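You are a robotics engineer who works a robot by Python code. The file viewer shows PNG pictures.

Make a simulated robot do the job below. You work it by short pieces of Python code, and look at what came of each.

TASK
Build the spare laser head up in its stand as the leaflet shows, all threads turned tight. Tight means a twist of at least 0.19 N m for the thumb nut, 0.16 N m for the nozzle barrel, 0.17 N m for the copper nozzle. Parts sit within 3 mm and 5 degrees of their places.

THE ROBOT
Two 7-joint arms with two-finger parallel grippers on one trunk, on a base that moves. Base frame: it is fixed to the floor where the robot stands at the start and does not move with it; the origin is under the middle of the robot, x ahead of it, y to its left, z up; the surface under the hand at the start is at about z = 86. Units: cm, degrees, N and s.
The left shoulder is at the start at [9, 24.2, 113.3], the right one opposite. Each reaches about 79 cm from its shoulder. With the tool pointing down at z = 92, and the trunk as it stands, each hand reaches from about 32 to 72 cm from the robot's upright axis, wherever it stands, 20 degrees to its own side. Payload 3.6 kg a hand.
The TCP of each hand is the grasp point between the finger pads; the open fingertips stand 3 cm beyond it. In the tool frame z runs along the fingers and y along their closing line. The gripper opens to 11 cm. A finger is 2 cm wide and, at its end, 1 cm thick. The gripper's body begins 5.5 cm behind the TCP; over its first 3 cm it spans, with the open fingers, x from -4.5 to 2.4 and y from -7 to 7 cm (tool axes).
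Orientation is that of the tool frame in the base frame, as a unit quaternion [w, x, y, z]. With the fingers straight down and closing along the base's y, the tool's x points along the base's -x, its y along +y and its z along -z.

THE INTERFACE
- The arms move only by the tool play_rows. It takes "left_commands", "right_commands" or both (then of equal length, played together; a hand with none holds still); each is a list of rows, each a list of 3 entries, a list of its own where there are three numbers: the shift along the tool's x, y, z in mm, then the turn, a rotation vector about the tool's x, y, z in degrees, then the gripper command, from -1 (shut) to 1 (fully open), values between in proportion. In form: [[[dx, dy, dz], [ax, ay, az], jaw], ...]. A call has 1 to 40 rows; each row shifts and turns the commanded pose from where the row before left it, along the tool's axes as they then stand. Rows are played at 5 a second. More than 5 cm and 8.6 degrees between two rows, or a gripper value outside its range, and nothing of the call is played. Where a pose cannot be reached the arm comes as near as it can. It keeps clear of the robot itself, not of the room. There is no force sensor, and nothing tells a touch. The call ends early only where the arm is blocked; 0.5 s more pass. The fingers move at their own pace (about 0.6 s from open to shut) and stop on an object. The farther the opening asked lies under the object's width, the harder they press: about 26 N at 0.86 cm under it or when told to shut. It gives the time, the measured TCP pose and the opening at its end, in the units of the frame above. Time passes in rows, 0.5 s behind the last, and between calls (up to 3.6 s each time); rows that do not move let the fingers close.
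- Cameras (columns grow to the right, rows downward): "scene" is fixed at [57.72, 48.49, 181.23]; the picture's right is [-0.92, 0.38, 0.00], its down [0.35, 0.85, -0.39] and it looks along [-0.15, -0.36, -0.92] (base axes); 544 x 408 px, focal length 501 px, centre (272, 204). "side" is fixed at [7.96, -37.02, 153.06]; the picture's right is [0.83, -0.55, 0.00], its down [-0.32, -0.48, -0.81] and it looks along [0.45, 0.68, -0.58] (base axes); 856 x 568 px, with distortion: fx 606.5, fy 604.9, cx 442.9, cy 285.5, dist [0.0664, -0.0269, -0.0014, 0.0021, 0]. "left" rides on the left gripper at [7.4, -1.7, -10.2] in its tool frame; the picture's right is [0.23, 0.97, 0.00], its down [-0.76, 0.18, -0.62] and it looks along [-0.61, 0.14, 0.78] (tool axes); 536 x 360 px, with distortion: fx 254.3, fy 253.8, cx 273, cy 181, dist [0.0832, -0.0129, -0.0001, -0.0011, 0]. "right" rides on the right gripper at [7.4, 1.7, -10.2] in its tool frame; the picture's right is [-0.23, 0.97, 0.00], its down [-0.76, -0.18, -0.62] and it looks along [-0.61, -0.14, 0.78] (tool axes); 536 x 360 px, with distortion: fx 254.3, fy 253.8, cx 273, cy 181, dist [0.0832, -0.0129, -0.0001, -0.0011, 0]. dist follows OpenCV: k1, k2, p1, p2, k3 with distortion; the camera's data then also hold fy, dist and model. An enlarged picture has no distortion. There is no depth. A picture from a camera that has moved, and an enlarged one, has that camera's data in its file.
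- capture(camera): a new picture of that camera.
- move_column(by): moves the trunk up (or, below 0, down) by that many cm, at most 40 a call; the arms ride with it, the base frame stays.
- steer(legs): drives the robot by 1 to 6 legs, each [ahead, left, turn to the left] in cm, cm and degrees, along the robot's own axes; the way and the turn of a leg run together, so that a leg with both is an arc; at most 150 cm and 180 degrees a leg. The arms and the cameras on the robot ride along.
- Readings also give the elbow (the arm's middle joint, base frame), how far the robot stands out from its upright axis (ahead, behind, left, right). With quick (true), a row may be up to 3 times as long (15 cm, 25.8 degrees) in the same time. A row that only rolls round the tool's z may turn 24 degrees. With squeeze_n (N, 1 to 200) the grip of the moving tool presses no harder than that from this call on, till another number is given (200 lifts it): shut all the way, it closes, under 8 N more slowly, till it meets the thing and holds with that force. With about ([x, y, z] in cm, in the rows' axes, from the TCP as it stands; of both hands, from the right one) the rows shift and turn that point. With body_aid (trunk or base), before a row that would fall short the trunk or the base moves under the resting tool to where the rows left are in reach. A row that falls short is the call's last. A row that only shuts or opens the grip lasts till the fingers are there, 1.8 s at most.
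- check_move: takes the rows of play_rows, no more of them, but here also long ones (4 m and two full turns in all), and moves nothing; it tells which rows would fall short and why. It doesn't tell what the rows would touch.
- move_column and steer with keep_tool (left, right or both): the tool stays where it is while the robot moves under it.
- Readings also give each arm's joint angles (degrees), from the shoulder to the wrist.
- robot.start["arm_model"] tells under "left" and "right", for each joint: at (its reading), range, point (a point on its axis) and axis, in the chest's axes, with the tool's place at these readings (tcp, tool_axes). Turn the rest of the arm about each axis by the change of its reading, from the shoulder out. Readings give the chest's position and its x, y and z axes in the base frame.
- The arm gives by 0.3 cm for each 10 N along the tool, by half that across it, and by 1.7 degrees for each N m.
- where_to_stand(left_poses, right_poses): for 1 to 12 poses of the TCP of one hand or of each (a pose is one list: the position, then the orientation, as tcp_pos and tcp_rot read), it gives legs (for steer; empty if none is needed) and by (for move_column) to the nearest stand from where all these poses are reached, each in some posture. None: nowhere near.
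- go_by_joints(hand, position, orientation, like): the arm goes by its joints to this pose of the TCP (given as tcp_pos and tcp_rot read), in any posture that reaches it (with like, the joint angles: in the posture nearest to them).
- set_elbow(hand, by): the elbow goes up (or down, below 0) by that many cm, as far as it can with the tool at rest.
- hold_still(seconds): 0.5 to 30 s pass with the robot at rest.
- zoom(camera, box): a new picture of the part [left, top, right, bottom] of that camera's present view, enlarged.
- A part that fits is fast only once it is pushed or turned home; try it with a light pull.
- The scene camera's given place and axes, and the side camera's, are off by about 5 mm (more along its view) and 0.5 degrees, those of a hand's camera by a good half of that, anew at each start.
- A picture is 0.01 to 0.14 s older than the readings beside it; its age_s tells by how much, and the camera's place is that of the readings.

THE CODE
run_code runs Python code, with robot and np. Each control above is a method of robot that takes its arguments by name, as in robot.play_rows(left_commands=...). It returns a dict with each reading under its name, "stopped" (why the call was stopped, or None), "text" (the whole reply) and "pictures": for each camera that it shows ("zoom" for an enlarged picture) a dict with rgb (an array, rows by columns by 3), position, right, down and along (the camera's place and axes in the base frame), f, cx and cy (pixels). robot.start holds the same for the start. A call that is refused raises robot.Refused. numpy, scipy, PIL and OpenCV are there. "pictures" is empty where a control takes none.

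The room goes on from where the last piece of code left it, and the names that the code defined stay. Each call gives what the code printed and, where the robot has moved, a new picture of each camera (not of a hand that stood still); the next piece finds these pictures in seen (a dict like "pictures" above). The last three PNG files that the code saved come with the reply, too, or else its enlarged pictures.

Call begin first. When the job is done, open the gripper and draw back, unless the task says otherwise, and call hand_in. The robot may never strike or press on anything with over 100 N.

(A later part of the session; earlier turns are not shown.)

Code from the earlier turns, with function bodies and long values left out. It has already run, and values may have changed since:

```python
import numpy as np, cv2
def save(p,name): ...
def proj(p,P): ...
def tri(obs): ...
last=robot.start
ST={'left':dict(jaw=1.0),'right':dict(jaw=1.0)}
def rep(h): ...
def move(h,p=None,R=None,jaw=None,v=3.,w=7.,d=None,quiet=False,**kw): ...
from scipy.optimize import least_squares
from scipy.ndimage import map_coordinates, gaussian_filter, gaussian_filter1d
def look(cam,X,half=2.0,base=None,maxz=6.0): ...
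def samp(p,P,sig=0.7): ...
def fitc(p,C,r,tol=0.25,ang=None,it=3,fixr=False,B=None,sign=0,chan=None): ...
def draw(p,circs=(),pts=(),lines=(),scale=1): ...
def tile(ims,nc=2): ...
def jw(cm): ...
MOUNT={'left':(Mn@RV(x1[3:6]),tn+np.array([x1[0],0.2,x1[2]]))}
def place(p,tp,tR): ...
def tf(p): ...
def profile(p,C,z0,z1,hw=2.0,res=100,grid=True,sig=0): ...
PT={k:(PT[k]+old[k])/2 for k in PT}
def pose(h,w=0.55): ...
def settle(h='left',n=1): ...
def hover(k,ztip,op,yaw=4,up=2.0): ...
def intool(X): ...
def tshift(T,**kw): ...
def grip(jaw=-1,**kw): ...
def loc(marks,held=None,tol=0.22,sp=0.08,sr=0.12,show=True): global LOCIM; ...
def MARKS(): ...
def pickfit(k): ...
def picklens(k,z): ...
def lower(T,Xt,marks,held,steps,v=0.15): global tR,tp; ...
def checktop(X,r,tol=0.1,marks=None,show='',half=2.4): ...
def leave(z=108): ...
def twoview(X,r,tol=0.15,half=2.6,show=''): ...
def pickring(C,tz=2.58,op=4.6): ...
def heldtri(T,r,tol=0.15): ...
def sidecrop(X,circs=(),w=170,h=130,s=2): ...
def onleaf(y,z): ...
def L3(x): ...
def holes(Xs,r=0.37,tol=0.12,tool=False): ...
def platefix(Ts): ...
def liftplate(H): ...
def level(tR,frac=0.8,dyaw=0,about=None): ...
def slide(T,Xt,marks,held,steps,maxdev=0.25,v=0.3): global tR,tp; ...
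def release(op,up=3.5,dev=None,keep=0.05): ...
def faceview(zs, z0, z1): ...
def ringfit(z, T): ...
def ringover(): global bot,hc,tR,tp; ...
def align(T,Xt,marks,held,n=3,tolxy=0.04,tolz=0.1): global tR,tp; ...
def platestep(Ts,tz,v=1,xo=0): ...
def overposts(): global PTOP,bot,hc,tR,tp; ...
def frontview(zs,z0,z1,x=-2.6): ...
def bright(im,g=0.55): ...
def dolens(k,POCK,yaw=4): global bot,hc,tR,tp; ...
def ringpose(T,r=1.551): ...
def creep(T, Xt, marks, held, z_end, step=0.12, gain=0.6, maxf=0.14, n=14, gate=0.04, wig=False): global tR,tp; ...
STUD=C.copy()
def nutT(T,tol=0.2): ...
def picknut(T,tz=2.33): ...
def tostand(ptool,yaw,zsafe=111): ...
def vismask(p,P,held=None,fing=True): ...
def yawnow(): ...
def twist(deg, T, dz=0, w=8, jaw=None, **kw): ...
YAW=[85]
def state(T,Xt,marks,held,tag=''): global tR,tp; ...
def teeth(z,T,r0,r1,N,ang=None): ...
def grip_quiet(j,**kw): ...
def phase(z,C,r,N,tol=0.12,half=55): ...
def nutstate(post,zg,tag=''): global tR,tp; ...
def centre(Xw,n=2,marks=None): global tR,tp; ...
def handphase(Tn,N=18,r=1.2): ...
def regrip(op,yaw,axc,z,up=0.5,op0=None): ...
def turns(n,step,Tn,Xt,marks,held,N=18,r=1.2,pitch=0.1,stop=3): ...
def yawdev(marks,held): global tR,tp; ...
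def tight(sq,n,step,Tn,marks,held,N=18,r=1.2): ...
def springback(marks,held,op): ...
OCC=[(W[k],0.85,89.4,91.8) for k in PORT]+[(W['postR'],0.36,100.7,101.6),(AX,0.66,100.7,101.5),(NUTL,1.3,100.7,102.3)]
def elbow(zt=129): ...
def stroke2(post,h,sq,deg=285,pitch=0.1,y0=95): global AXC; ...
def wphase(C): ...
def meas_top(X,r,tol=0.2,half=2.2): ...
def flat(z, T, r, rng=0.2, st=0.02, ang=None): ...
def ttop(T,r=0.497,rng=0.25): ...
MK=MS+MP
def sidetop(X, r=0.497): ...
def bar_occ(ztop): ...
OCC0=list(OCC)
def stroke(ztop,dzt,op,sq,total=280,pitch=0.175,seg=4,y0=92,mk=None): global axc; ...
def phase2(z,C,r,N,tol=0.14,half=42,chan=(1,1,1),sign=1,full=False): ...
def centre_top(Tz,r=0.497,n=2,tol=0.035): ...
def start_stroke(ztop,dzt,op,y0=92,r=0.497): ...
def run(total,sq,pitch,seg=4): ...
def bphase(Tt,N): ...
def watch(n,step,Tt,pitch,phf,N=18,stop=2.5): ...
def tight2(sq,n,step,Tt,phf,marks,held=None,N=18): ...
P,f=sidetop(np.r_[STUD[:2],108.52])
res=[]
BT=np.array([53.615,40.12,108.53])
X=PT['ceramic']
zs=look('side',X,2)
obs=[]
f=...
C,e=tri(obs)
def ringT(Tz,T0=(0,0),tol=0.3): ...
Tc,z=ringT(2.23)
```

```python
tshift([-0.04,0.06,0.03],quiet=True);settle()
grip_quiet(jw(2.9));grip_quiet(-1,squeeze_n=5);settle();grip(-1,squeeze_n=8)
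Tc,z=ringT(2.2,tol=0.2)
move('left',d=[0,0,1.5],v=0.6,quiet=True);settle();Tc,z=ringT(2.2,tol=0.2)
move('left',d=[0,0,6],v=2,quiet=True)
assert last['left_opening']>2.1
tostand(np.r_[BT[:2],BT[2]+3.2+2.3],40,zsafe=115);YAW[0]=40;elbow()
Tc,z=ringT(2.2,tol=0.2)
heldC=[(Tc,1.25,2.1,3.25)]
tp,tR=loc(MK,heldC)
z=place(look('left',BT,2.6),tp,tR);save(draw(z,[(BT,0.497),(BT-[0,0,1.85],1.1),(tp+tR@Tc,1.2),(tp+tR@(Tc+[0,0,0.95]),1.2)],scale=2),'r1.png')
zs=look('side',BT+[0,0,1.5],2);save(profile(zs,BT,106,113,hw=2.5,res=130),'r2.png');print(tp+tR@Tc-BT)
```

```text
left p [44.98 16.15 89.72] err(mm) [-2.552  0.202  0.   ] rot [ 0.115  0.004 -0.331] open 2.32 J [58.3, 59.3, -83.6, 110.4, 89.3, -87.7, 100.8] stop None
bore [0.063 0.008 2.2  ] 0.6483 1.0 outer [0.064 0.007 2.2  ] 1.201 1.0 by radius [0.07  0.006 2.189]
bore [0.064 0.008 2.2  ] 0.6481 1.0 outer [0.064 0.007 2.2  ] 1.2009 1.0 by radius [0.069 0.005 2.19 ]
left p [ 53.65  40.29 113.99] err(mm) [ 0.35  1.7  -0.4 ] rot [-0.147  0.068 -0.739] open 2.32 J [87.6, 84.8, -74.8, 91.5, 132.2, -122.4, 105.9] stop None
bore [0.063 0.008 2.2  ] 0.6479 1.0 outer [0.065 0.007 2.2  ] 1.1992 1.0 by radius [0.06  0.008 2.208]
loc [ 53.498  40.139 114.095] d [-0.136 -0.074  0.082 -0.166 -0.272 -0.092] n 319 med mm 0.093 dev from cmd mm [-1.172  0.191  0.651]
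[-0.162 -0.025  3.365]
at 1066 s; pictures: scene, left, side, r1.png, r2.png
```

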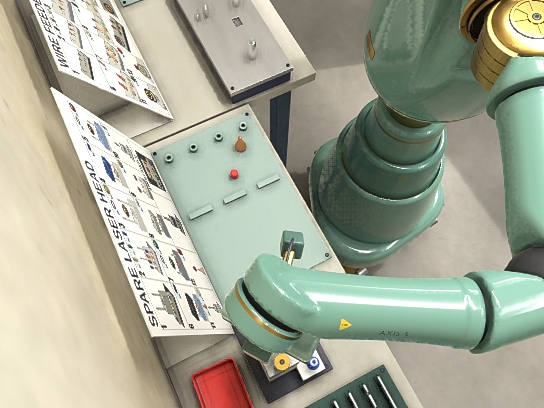

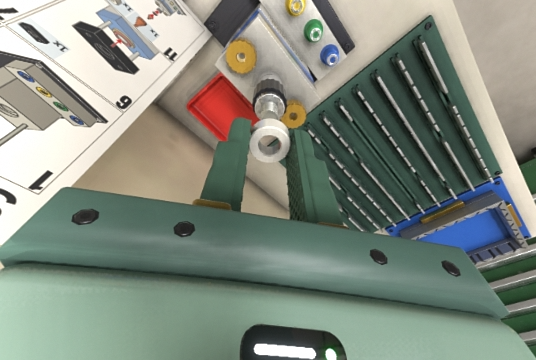

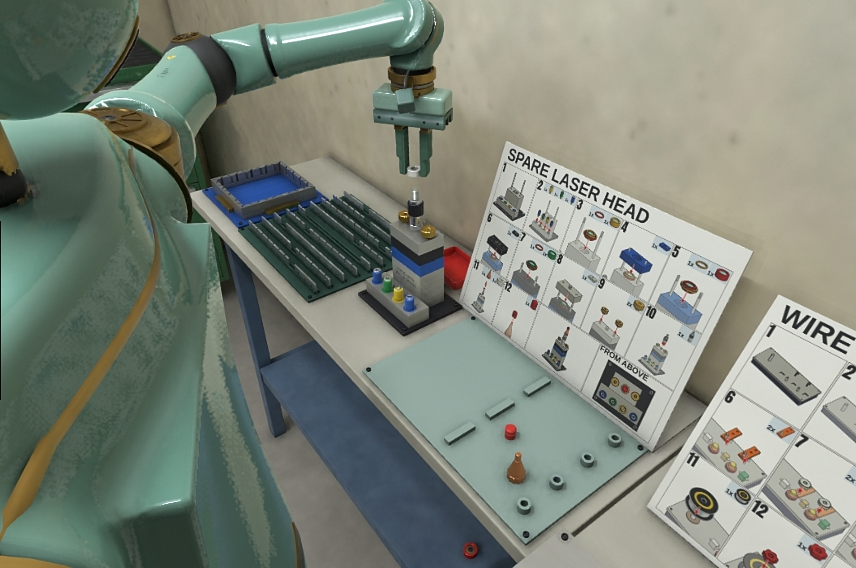

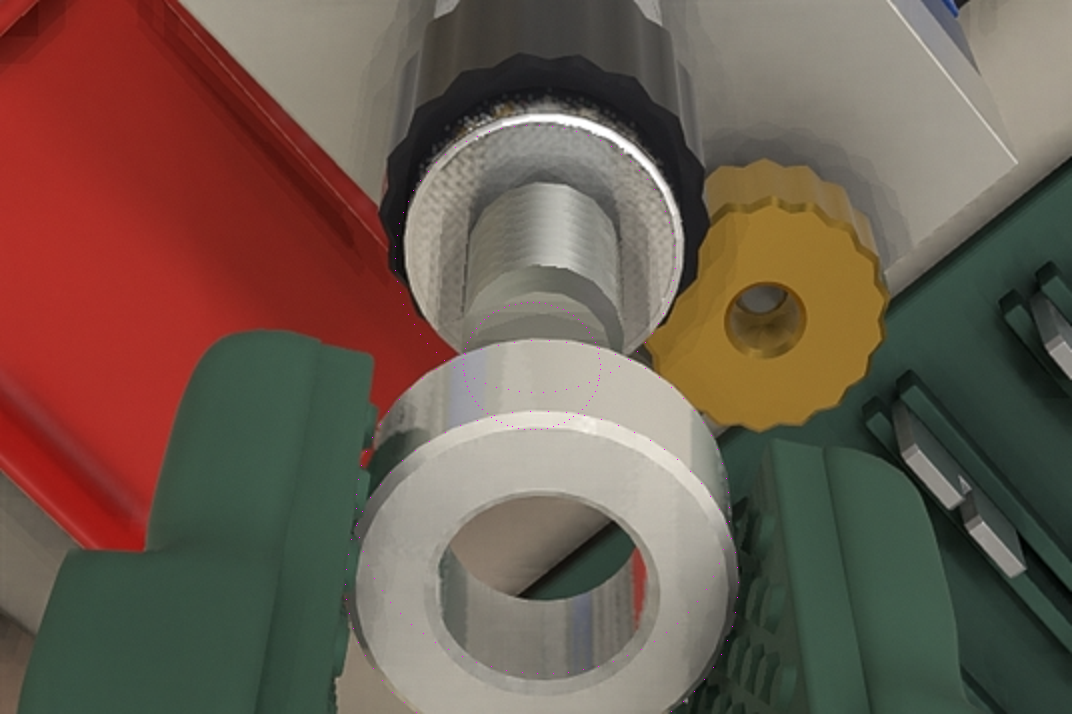

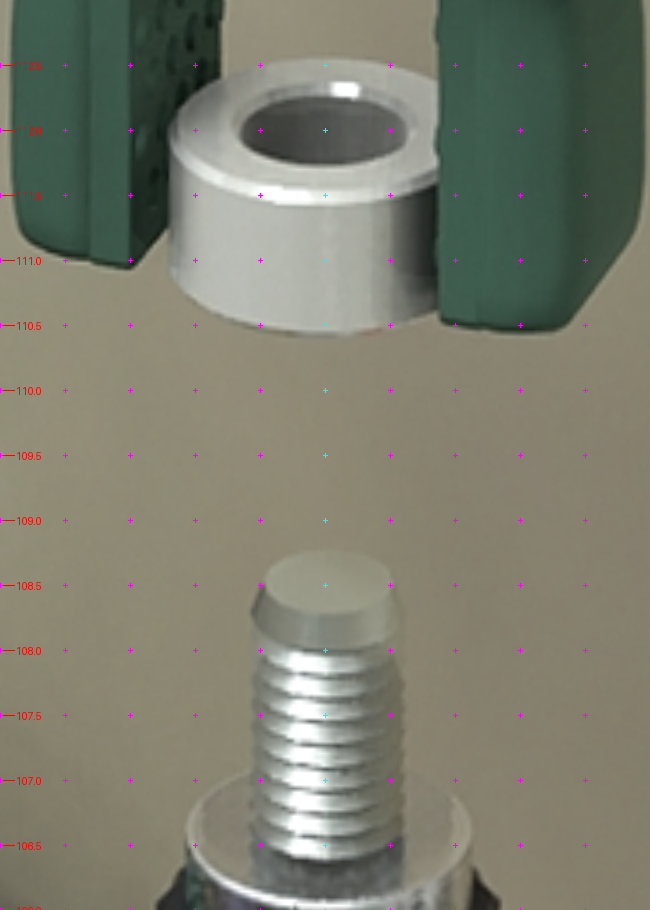

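```python
BT=np.array([53.637,40.126,108.528]);BS=BT-[0,0,1.9]
def relsolve(Xw,rw,Th,rh,angs=None,tolw=0.2,tolh=0.2,halfw=70,held=None,show=False,mk=None):
    # Xw,rw: circle on the stand seen by the hand camera; Th,rh: circle on the held part seen by the side camera
    global tp,tR,RIM
    tp,tR=loc(mk or MK,held,show=False)
    z=place(look('left',Xw,2.0),tp,tR);az=np.degrees(np.arctan2(*(z['position']-Xw)[1::-1]));ang=az+np.arange(-halfw,halfw+1,3.)
    C,r_,f=fitc(z,Xw,rw,tolw,ang=ang,fixr=True);d1=C-z['position'];d1/=np.linalg.norm(d1)
    X=tp+tR@Th;zs=look('side',X,2);C2,r2,f2=fitc(zs,X,rh,tolh,ang=angs,fixr=True);d2=C2-zs['position'];d2/=np.linalg.norm(d2)
    M1=np.eye(3)-np.outer(d1,d1);M2=np.eye(3)-np.outer(d2,d2)
    b1=M1@(Xw-z['position']);b2=M2@(zs['position']-X)
    s=np.linalg.lstsq(np.vstack([M1,M2]),np.r_[b1,b2],rcond=None)[0];res=np.linalg.norm(np.vstack([M1,M2])@s-np.r_[b1,b2])
    if show: print('   corr',s,'res %.3f'%res,'q',f,f2)
    RIM=[draw(z,[(C,rw)]),sidecrop(X,[(C2,rh)])]
    tp=tp+s;return tp,tR
TCb=Tc+[0,0,0.98]
def cstate():
    relsolve(BS,1.1,Tc,0.647,held=heldC,show=True);e=tp+tR@TCb-BT;print('ring bottom rel',e,'dev',10*(tp-ST['left']['p']));return e
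e=cstate()
move('left',d=[-e[0],-e[1],-(e[2]-0.8)],v=0.7,quiet=True);settle();e=cstate()
save(tile(RIM),'r1.png')
```

```text
corr [ 0.114  0.033 -0.041] res 0.022 q 0.6595744680851063 0.35
ring bottom rel [-0.066 -0.002  2.346] dev [-0.029  0.524  0.236]
   corr [ 0.046 -0.069  0.118] res 0.040 q 0.8085106382978723 0.5833333333333334
ring bottom rel [-0.093 -0.069  1.005] dev [-0.972 -0.166  2.287]
at 1068 s; pictures: scene, left, side, r1.png
```

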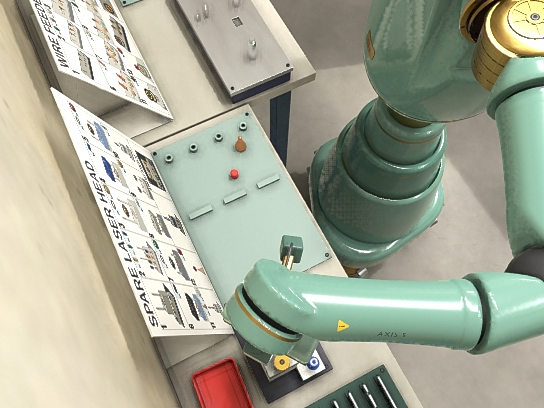

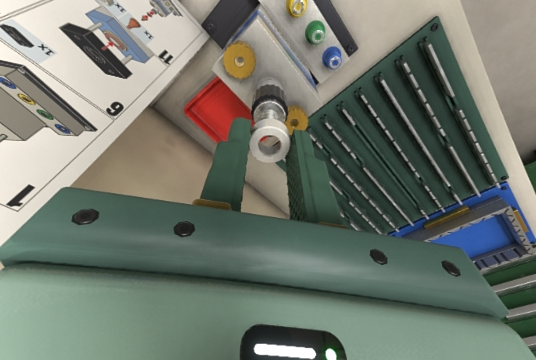

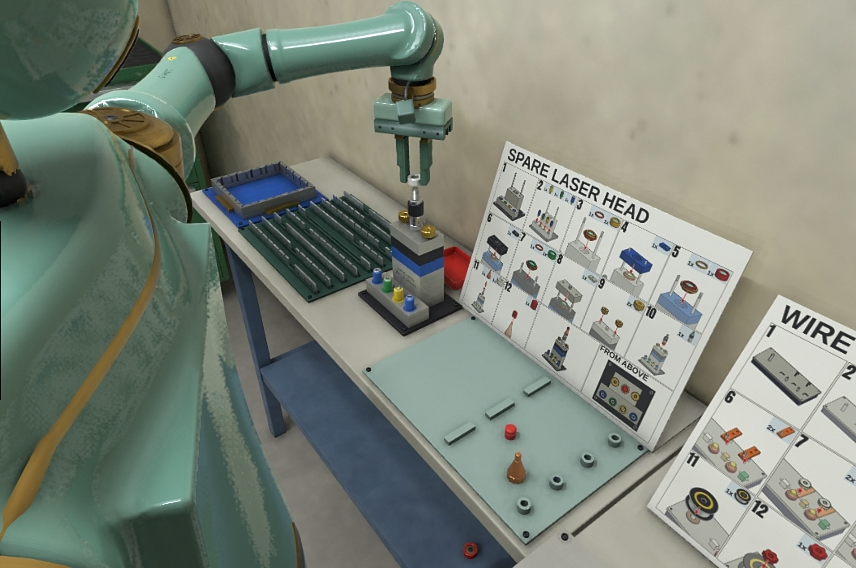

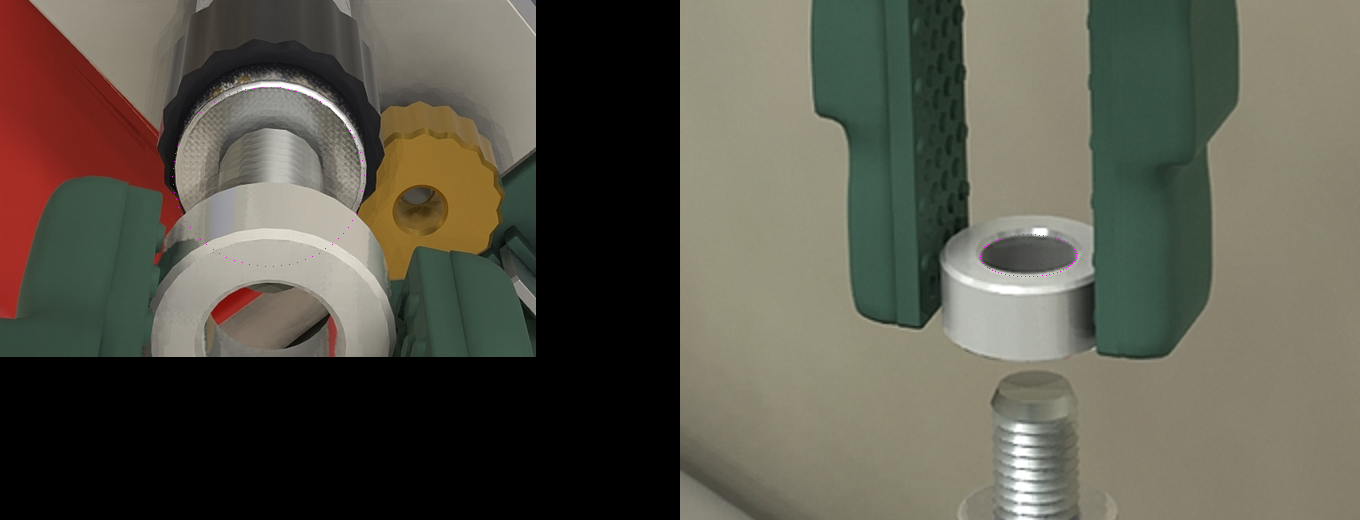

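```python
def relsolve(Xw,rw,Th,rh,angs=None,tolw=0.2,tolh=0.2,halfw=70,held=None,show=False,mk=None,sw=(-1,[1,1,1]),sh=(0,None)):
    global tp,tR,RIM
    tp,tR=loc(mk or MK,held,show=False)
    z=place(look('left',Xw,2.0),tp,tR);az=np.degrees(np.arctan2(*(z['position']-Xw)[1::-1]));ang=az+np.arange(-halfw,halfw+1,3.)
    C,r_,f=fitc(z,Xw,rw,tolw,ang=ang,fixr=True,sign=sw[0],chan=sw[1]);d1=C-z['position'];d1/=np.linalg.norm(d1)
    X=tp+tR@Th;zs=look('side',X,2);C2,r2,f2=fitc(zs,X,rh,tolh,ang=angs,fixr=True,sign=sh[0],chan=sh[1]);d2=C2-zs['position'];d2/=np.linalg.norm(d2)
    M1=np.eye(3)-np.outer(d1,d1);M2=np.eye(3)-np.outer(d2,d2)
    b1=M1@(Xw-z['position']);b2=M2@(zs['position']-X)
    s=np.linalg.lstsq(np.vstack([M1,M2]),np.r_[b1,b2],rcond=None)[0];res=np.linalg.norm(np.vstack([M1,M2])@s-np.r_[b1,b2])
    if show: print('   corr',s,'res %.3f'%res,'q %.2f %.2f'%(f,f2))
    RIM=[draw(z,[(C,rw)]),sidecrop(X,[(C2,rh)])]
    tp=tp+s;return tp,tR
def cstate():
    relsolve(BS,1.1,Tc,0.647,held=heldC,show=True,angs=np.arange(-40,161,4.),sh=(1,[1,1,1]));e=tp+tR@TCb-BT;print('ring bottom rel',e,'dev',10*(tp-ST['left']['p']));return e
e=cstate()
for i in range(4):
    move('left',d=[-0.8*e[0],-0.8*e[1],-(e[2]-0.25)],v=0.4,quiet=True);settle();e=cstate()
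    if np.linalg.norm(e[:2])<0.05: break
save(tile(RIM),'r1.png')
```

```text
corr [ 0.102 -0.016  0.077] res 0.013 q 1.00 0.86
ring bottom rel [-0.038 -0.015  0.964] dev [-0.419  0.367  1.875]
   corr [0.098 0.008 0.089] res 0.013 q 0.94 0.96
ring bottom rel [-0.037  0.013  0.235] dev [-0.706  0.492  1.726]
at 1069 s; pictures: scene, left, side, r1.png
```

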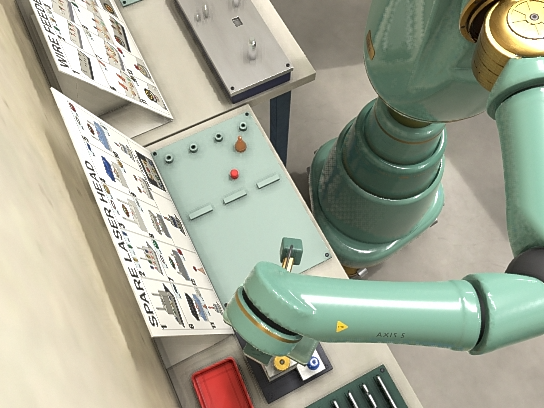

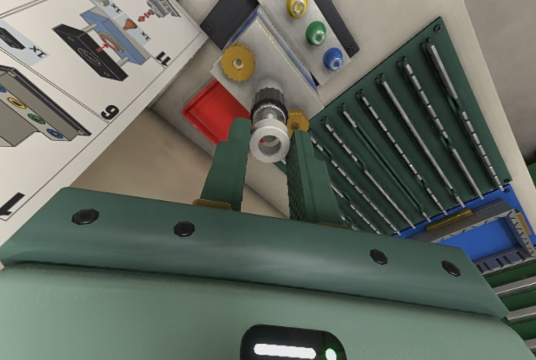

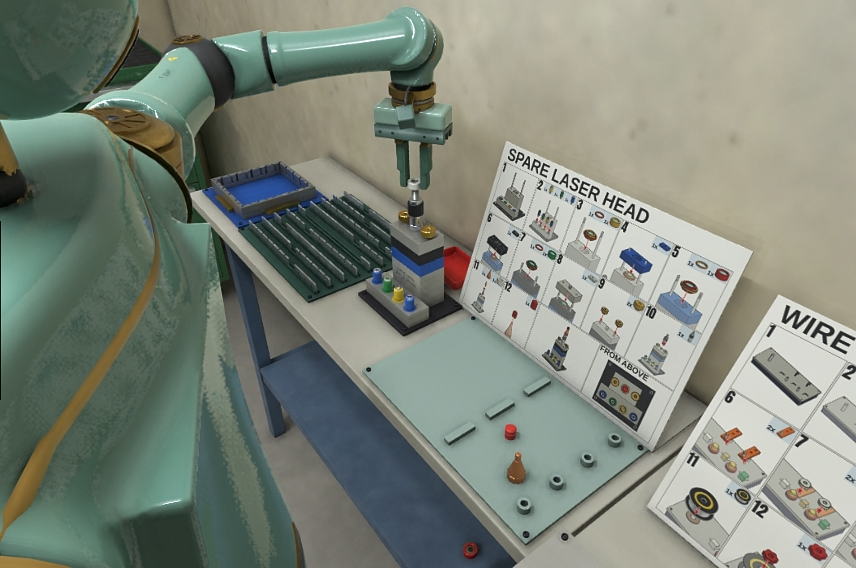

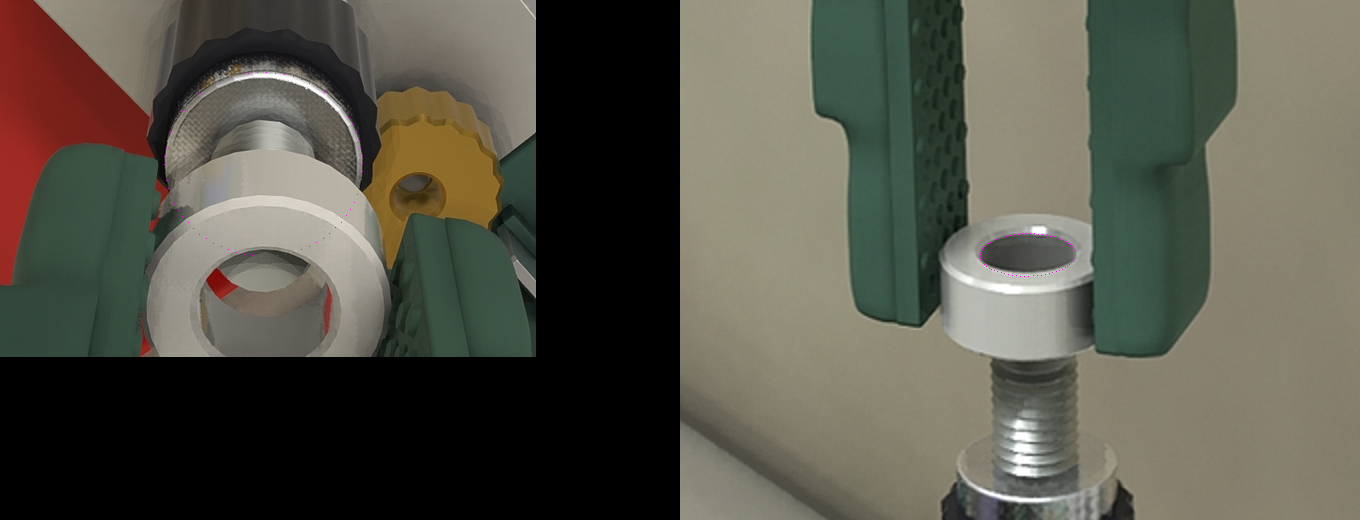

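```python
tp,tR=loc(MK,heldC,show=False);dv0=tp[2]-ST['left']['p'][2];corr0=np.array([0.098,0.008,0.089])
move('left',d=[0.025,-0.01,-0.25],v=0.2,quiet=True);settle()
for dz in (0,0.2,0.2,0.25,0.3,0.3,0.3,0.15):
    if dz: move('left',d=[0,0,-dz],v=0.15,quiet=True);settle()
    tp,tR=loc(MK,heldC,show=False);f=tp[2]-ST['left']['p'][2]-dv0;e=tp+corr0+tR@TCb-BT
    p,R=pose('left');z=tf(look('left',p+R@Tc,1.8));C,r_,q=fitc(z,Tc,1.2,0.08,ang=np.r_[-50:51:3,130:231:3],fixr=True)
    print('at',e,'load mm %.2f'%(10*f),'ring in hand',C-Tc)
    if f>0.13 or np.linalg.norm(C-Tc)>0.06: print('resistance');break
zs=look('side',BT,2);save(profile(zs,BT,105,110,hw=2.5,res=130),'r2.png');save(draw(z,[(Tc,1.2)],scale=2),'r1.png')
```

```text
at [0.021 0.021 0.012] load mm 0.27 ring in hand [-0.001  0.001  0.   ]
at [ 0.022 -0.033 -0.201] load mm 0.14 ring in hand [-0.001  0.002  0.   ]
at [-0.009 -0.028 -0.38 ] load mm 0.35 ring in hand [-0.001  0.001  0.   ]
at [ 0.024 -0.008 -0.643] load mm 0.22 ring in hand [-0.001  0.001  0.   ]
at [-0.034 -0.022 -0.944] load mm 0.21 ring in hand [-0.001  0.001  0.   ]
at [ 0.001 -0.055 -1.263] load mm 0.02 ring in hand [-0.001  0.001  0.   ]
at [ 0.038 -0.048 -1.516] load mm 0.49 ring in hand [-0.001  0.001  0.   ]
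at [ 0.002 -0.047 -1.71 ] load mm 0.05 ring in hand [-0.001  0.002  0.   ]
at 1077 s; pictures: scene, left, side, r2.png, r1.png
```

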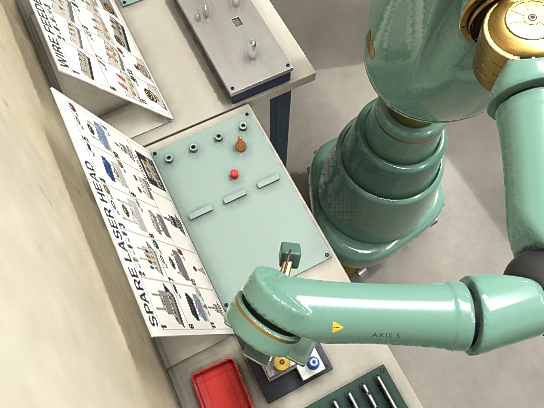

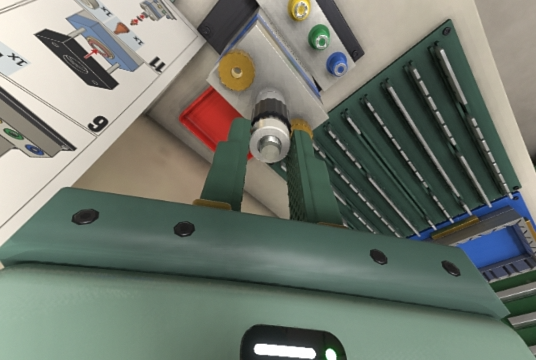

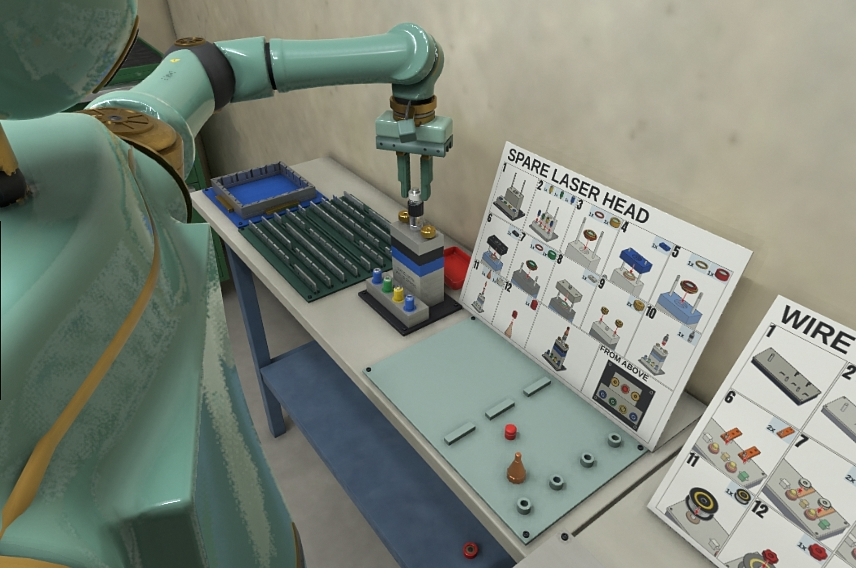

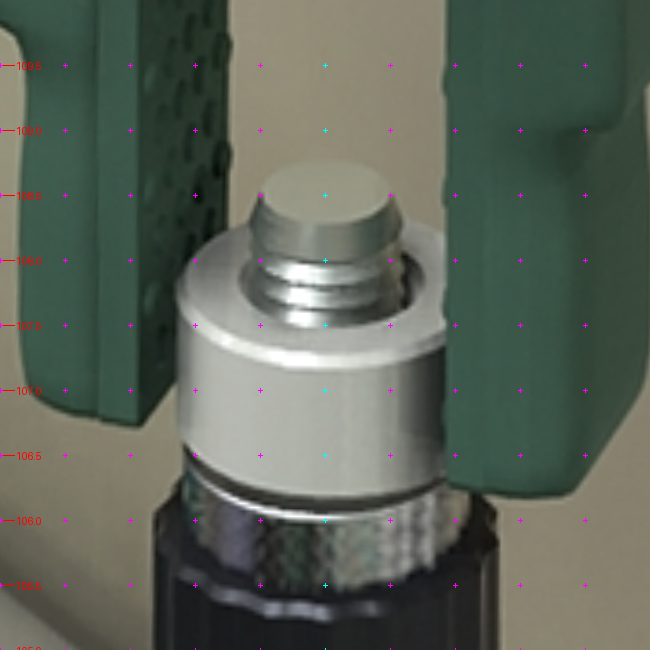

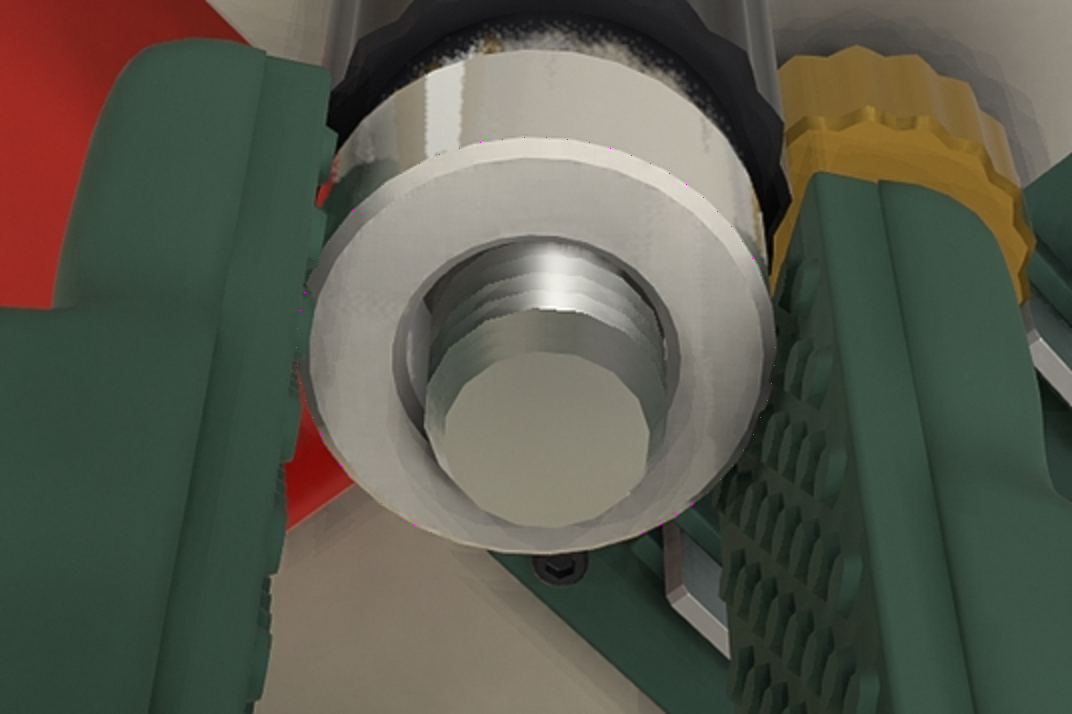

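```python
move('left',d=[-0.01,0.02,-0.16],v=0.1,quiet=True);settle()
tp,tR=loc(MK,heldC,show=False);print('load',tp[2]-ST['left']['p'][2]-dv0,tp+corr0+tR@TCb-BT)
grip_quiet(jw(3.3));move('left',np.r_[ST['left']['p'][:2],114.5],v=1,quiet=True);settle()
zs=look('side',BT,2);save(profile(zs,BT,105,110,hw=2.5,res=130),'r3.png')
OCC[:]=OCC0+bar_occ(108.52)+[(BT,1.25,106.7,107.7)]
leave(115);elbow()
hover('nozzle',86.7,3.6,yaw=4,up=5.2)
X=PT['nozzle'];z=look('left',X-[0,0,2],3);zs=look('side',X-[0,0,2],2)
save(draw(z,[(X,0.3),(np.r_[X[:2],87.5],1.22),(np.r_[X[:2],86.55],1.22)],scale=2),'r1.png');save(profile(zs,X,84.8,92.2,hw=2,res=120),'r2.png')
```

```text
load 0.04715289166080083 [ 0.052 -0.042 -1.828]
left p [43.13 -0.71 94.95] err(mm) [-5.273 -0.412  0.5  ] rot [-0.233  0.106 -0.334] open 3.62 J [69.1, 33.4, -85.6, 105.4, 100.1, -104.2, 125.7] stop None
at 1089 s; pictures: scene, left, side, r3.png, r1.png, r2.png
```

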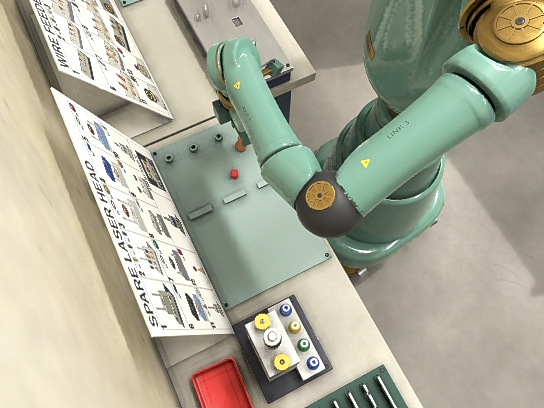

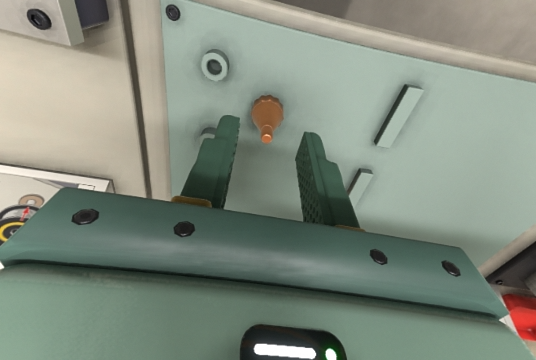

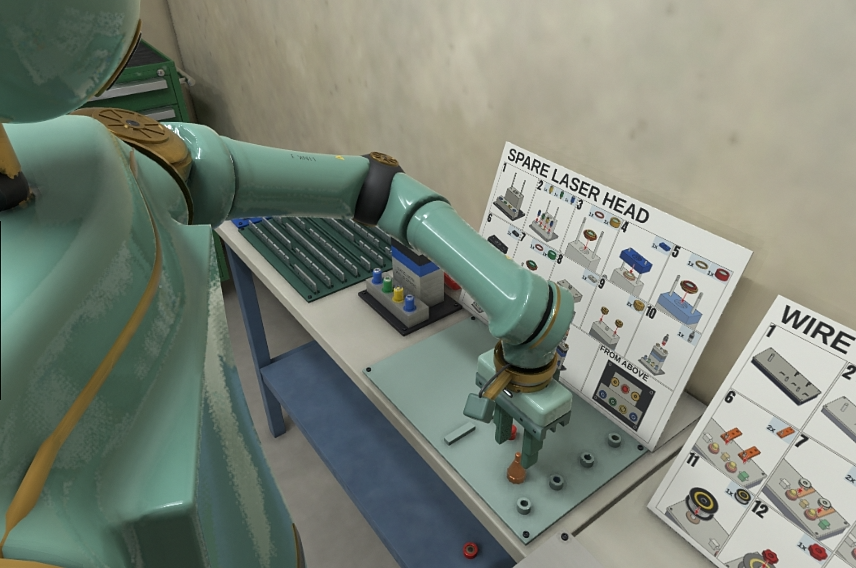

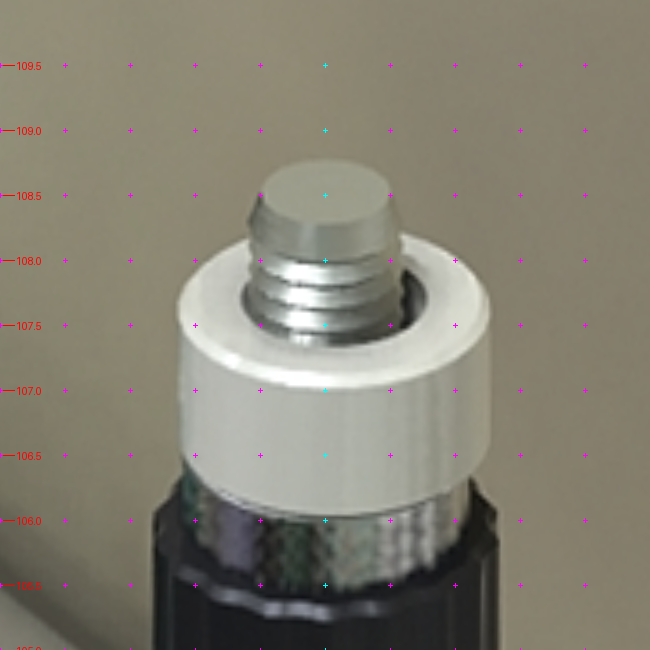

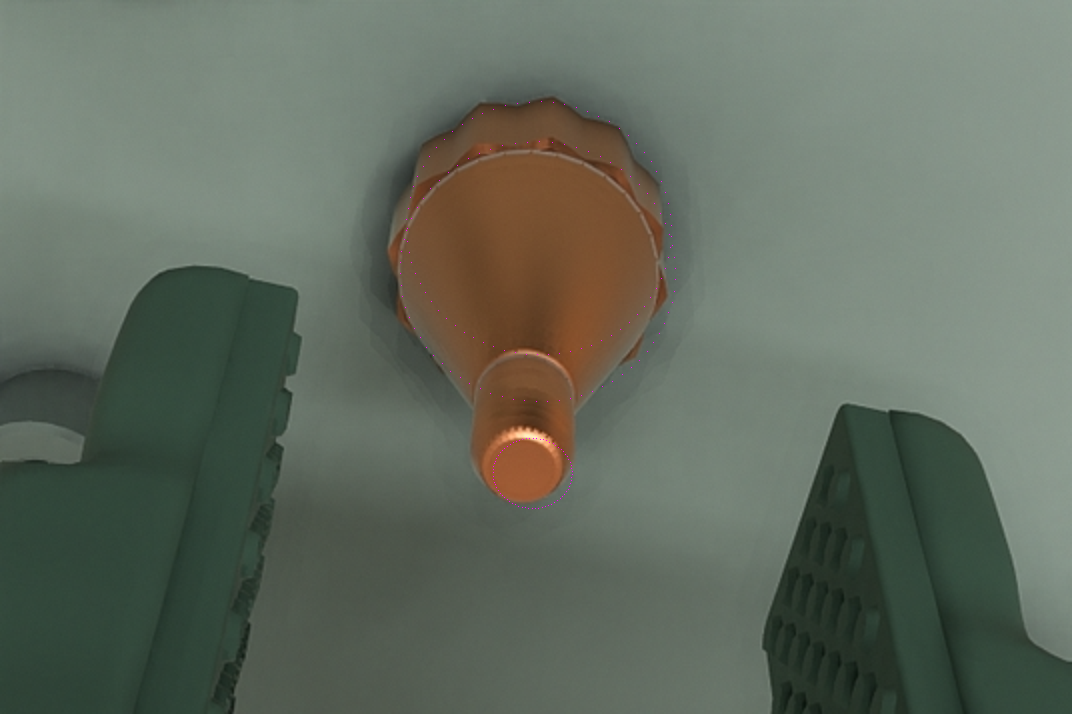

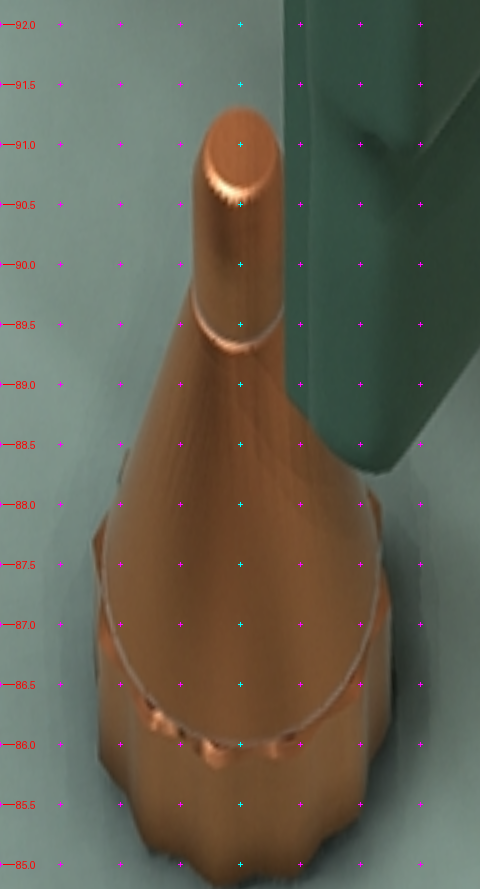

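```python
def nozT(Tz,T0=(0,0),show=False):
    # Tz: tool z of the cone's base circle
    p,R=pose('left');T=np.r_[T0,Tz];z=tf(look('left',p+R@(T-[0,0,1.5]),2.6))
    top,r1,f1=flat(z,T-[0,0,3.52],0.3,0.35,0.02)
    c0=np.r_[top[:2],Tz];ang=np.arange(-95,96,3.)-13
    # thin bright line at the cone's base
    th=np.radians(ang);D=np.stack([np.cos(th),np.sin(th),0*th],1);C=c0.copy();r=1.14
    for t in (0.12,0.05):
        rr=r+np.linspace(-t,t,61);I=samp(z,C+D[:,None,:]*rr[None,:,None],0.6)[...,2];I=I-gaussian_filter1d(I,0.03/(rr[1]-rr[0]),axis=1)
        E=D[:,:2]*rr[I.argmax(1)][:,None];s=least_squares(lambda x:np.linalg.norm(E-x[:2],axis=1)-x[2],[0,0,r],loss='cauchy',f_scale=0.01)
        C=C+np.r_[s.x[:2],0];r=s.x[2]
    print('tip',top,round(r1,4),'base',C,round(r,4),'q %.2f'%np.mean(abs(s.fun)<0.02));return C,top,r,z
p,R=pose('left');T=intool(np.r_[PT['nozzle'][:2],87.5]);print(T)
Tn,top,r,z=nozT(7.42,T[:2])
tshift([Tn[0],Tn[1],3.0],v=1,quiet=True);settle();Tn,top,r,z=nozT(4.42)
tshift([Tn[0],Tn[1],1.5],v=0.7,quiet=True);settle();Tn,top,r,z=nozT(2.92);rep('left')
save(draw(z,[(Tn,r),(top,0.3),(Tn+[0,0,1],1.22)],scale=2),'r1.png');save(sidecrop(np.r_[PT['nozzle'][:2],88],h=170),'r2.png')
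```

```text
[-0.545  0.037  7.449]
tip [-0.489 -0.063  3.9  ] 0.3056 base [-0.558 -0.047  7.42 ] 1.1424 q 0.95
tip [ 0.074 -0.026  0.9  ] 0.3091 base [ 0.009 -0.009  4.42 ] 1.1467 q 0.95
tip [-0.002 -0.135 -0.6  ] 0.3093 base [-0.074 -0.115  2.92 ] 1.1511 q 0.98
left p [43.78 -0.53 90.39] err(mm) [-4.289  1.562 -0.1  ] rot [-0.233  0.106 -0.334] open 3.62 J [63.9, 32.0, -85.8, 99.7, 93.0, -99.1, 120.0] stop None
at 1092 s; pictures: scene, left, side, r1.png, r2.png
```

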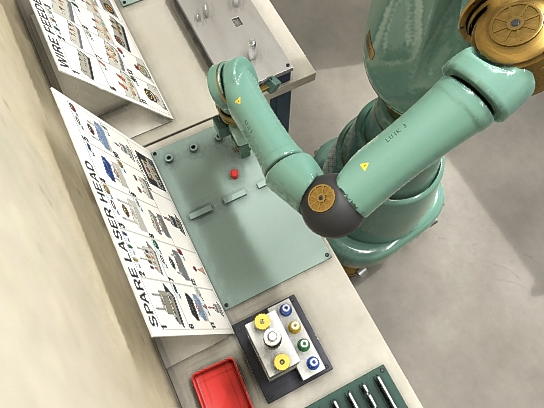

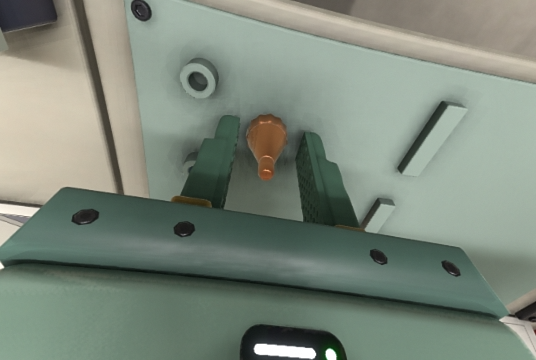

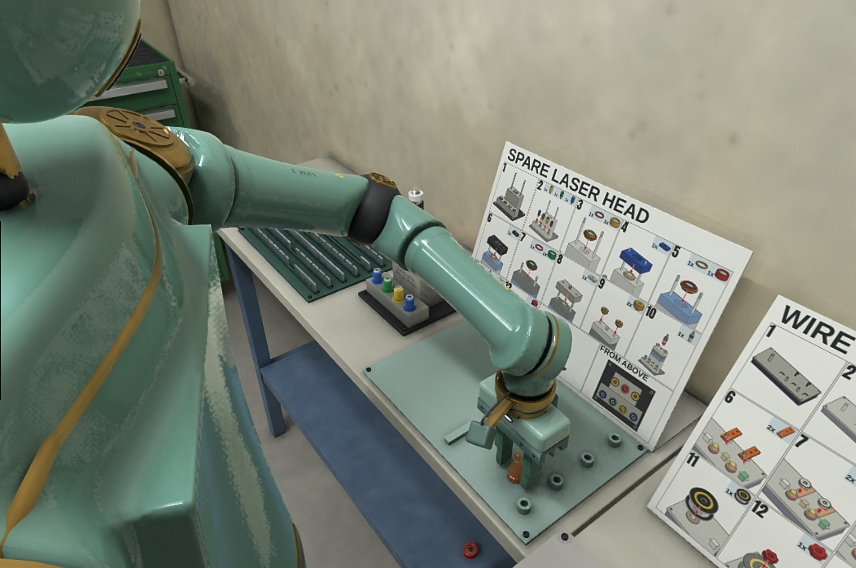

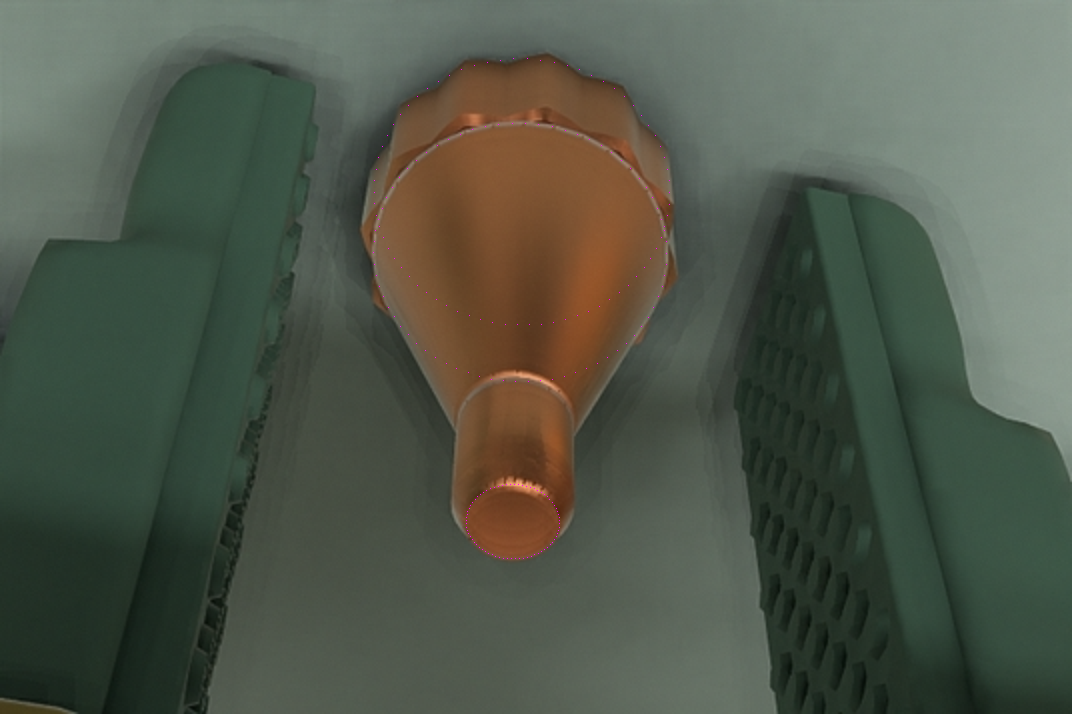

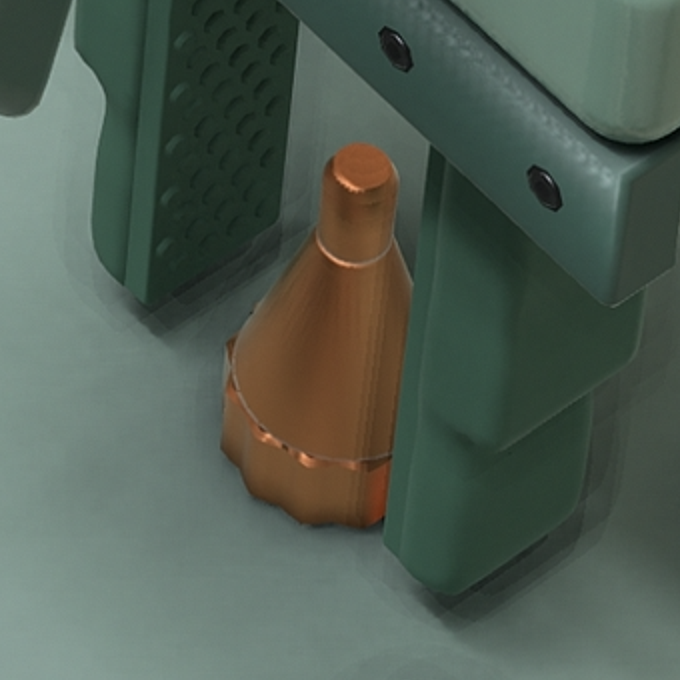

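```python
tshift([-0.05,-0.08,0.76],v=0.4,quiet=True);settle();Tn,top,r,z=nozT(2.16)
if np.linalg.norm(Tn[:2])>0.07: tshift([0.8*Tn[0],0.8*Tn[1],0],quiet=True);settle();Tn,top,r,z=nozT(2.16)
rep('left');save(sidecrop(np.r_[PT['nozzle'][:2],88],h=170),'r2.png')
grip_quiet(jw(2.9));grip_quiet(-1,squeeze_n=5);settle();grip(-1,squeeze_n=12)
Tn,top,r,z=nozT(2.16)
move('left',d=[0,0,1.5],v=0.6,quiet=True);settle();Tn,top,r,z=nozT(2.16)
save(draw(z,[(Tn,r),(top,0.3),(Tn+[0,0,1],1.22)],scale=2),'r1.png')
```

```text
tip [ 0.085 -0.09  -1.36 ] 0.299 base [ 0.011 -0.064  2.16 ] 1.1443 q 0.95
left p [43.73 -0.59 89.8 ] err(mm) [-5.344  1.725  1.6  ] rot [-0.229 -0.008 -0.449] open 3.62 J [63.1, 31.6, -85.9, 98.6, 91.9, -98.2, 119.2] stop None
left p [43.67 -0.52 89.73] err(mm) [-5.944  2.425  0.9  ] rot [-0.118  0.11  -0.449] open 2.37 J [63.1, 31.6, -85.9, 98.4, 92.1, -98.3, 119.0] stop None
tip [ 0.146 -0.011 -1.36 ] 0.3014 base [0.067 0.013 2.16 ] 1.1438 q 0.91
tip [ 0.149 -0.012 -1.36 ] 0.2994 base [0.07  0.012 2.16 ] 1.1435 q 0.94
at 1098 s; pictures: scene, left, side, r2.png, r1.png
```

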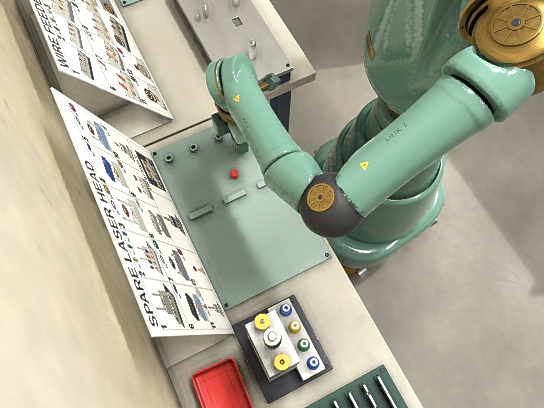

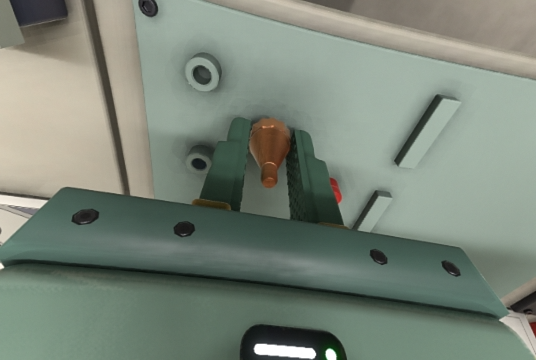

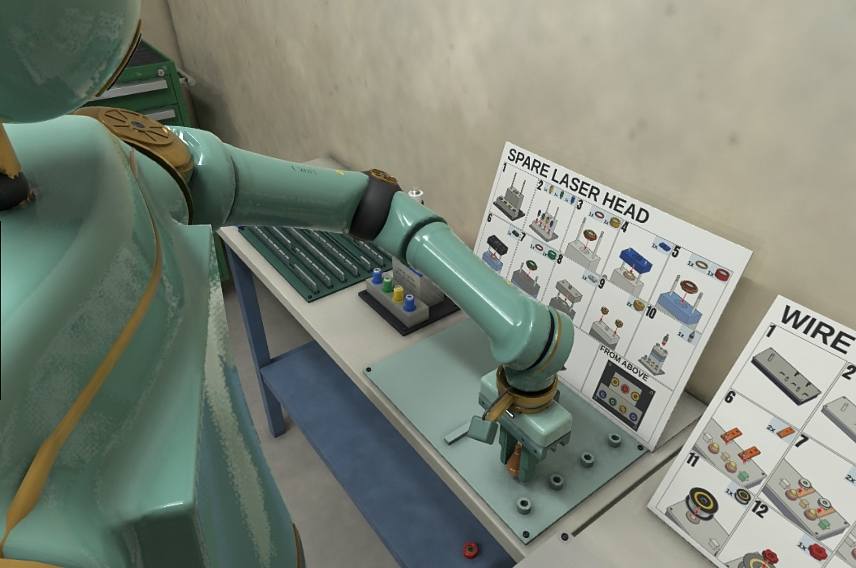

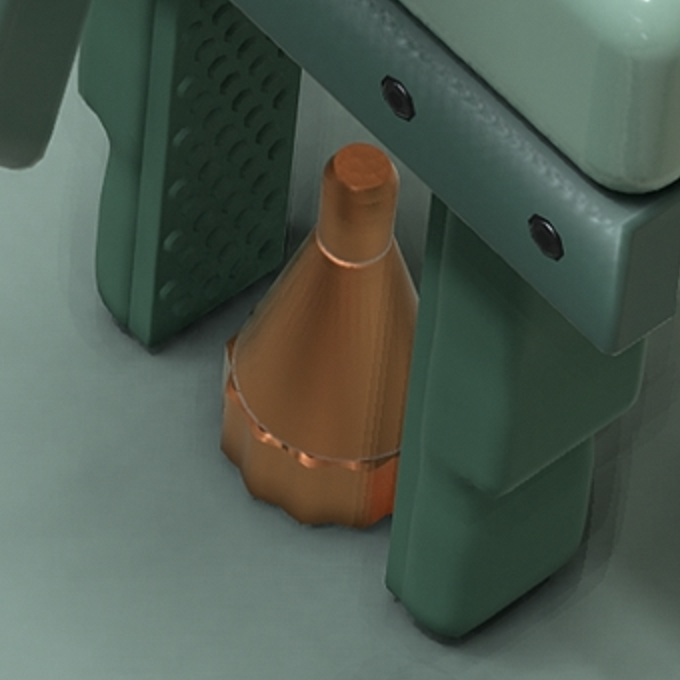

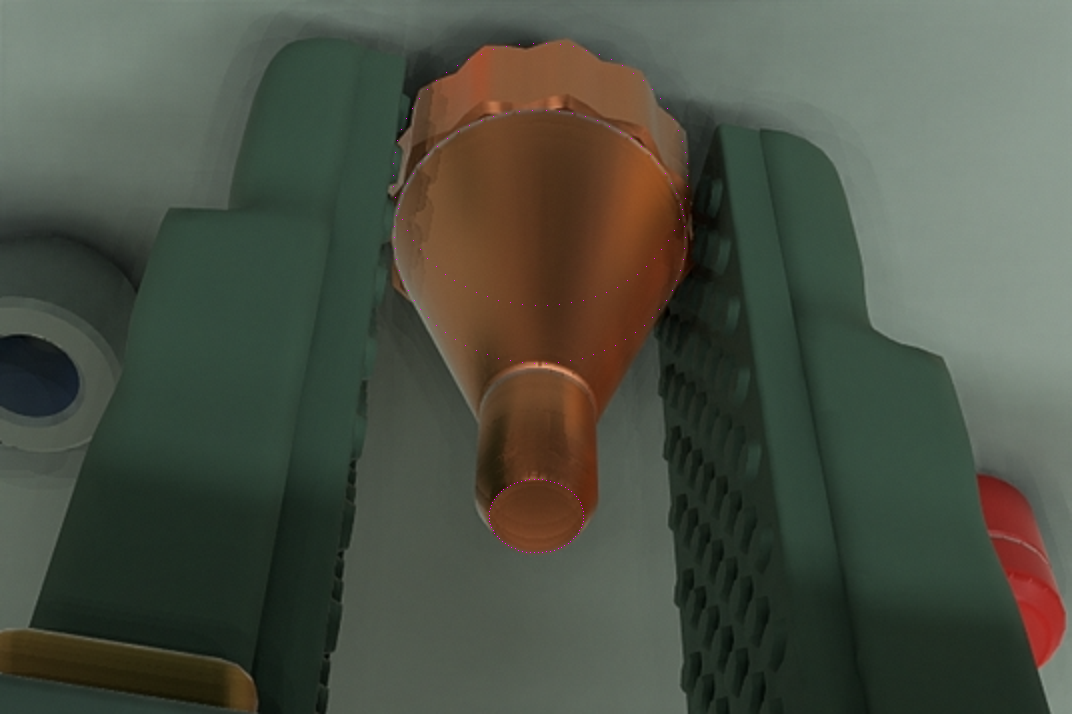

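```python
move('left',d=[0,0,7],v=2,quiet=True)
tostand(np.r_[BT[:2],BT[2]+3.25+1.6],75,zsafe=115);YAW[0]=75;elbow()
Tn,top,r,z=nozT(2.2)
heldN=[(Tn,1.27,2.1,3.3),(Tn,0.9,0.9,2.1),(Tn,0.5,-1.3,0.9)]
tp,tR=loc(MK,heldN)
CR=np.array([53.637,40.126,107.63])
z=place(look('left',BT,2.6),tp,tR);save(draw(z,[(BT,0.497),(CR,1.2),(tp+tR@Tn,r)],scale=2),'r1.png')
zs=look('side',BT+[0,0,2.5],2);save(profile(zs,BT,106,115.5,hw=2.5,res=110),'r2.png');print(tp+tR@Tn-BT,tp+tR@top-BT,tR[:,2])
```

```text
left p [ 53.61  40.24 113.32] err(mm) [-0.27  1.14 -0.58] rot [-0.14   0.182 -0.527] open 2.37 J [89.2, 85.1, -77.2, 91.6, 131.4, -120.9, 140.0] stop None
tip [ 0.118 -0.001 -1.32 ] 0.3099 base [-0.005  0.029  2.2  ] 1.194 q 0.70
loc [ 53.548  40.239 113.426] d [-0.102  0.012  0.107 -0.081 -0.261 -0.131] n 378 med mm 0.09 dev from cmd mm [-0.894  1.13   0.479]
[-0.109  0.12   2.698] [-0.123  0.002  6.218] [ 0.003 -0.003 -1.   ]
at 1108 s; pictures: scene, left, side, r1.png, r2.png
```

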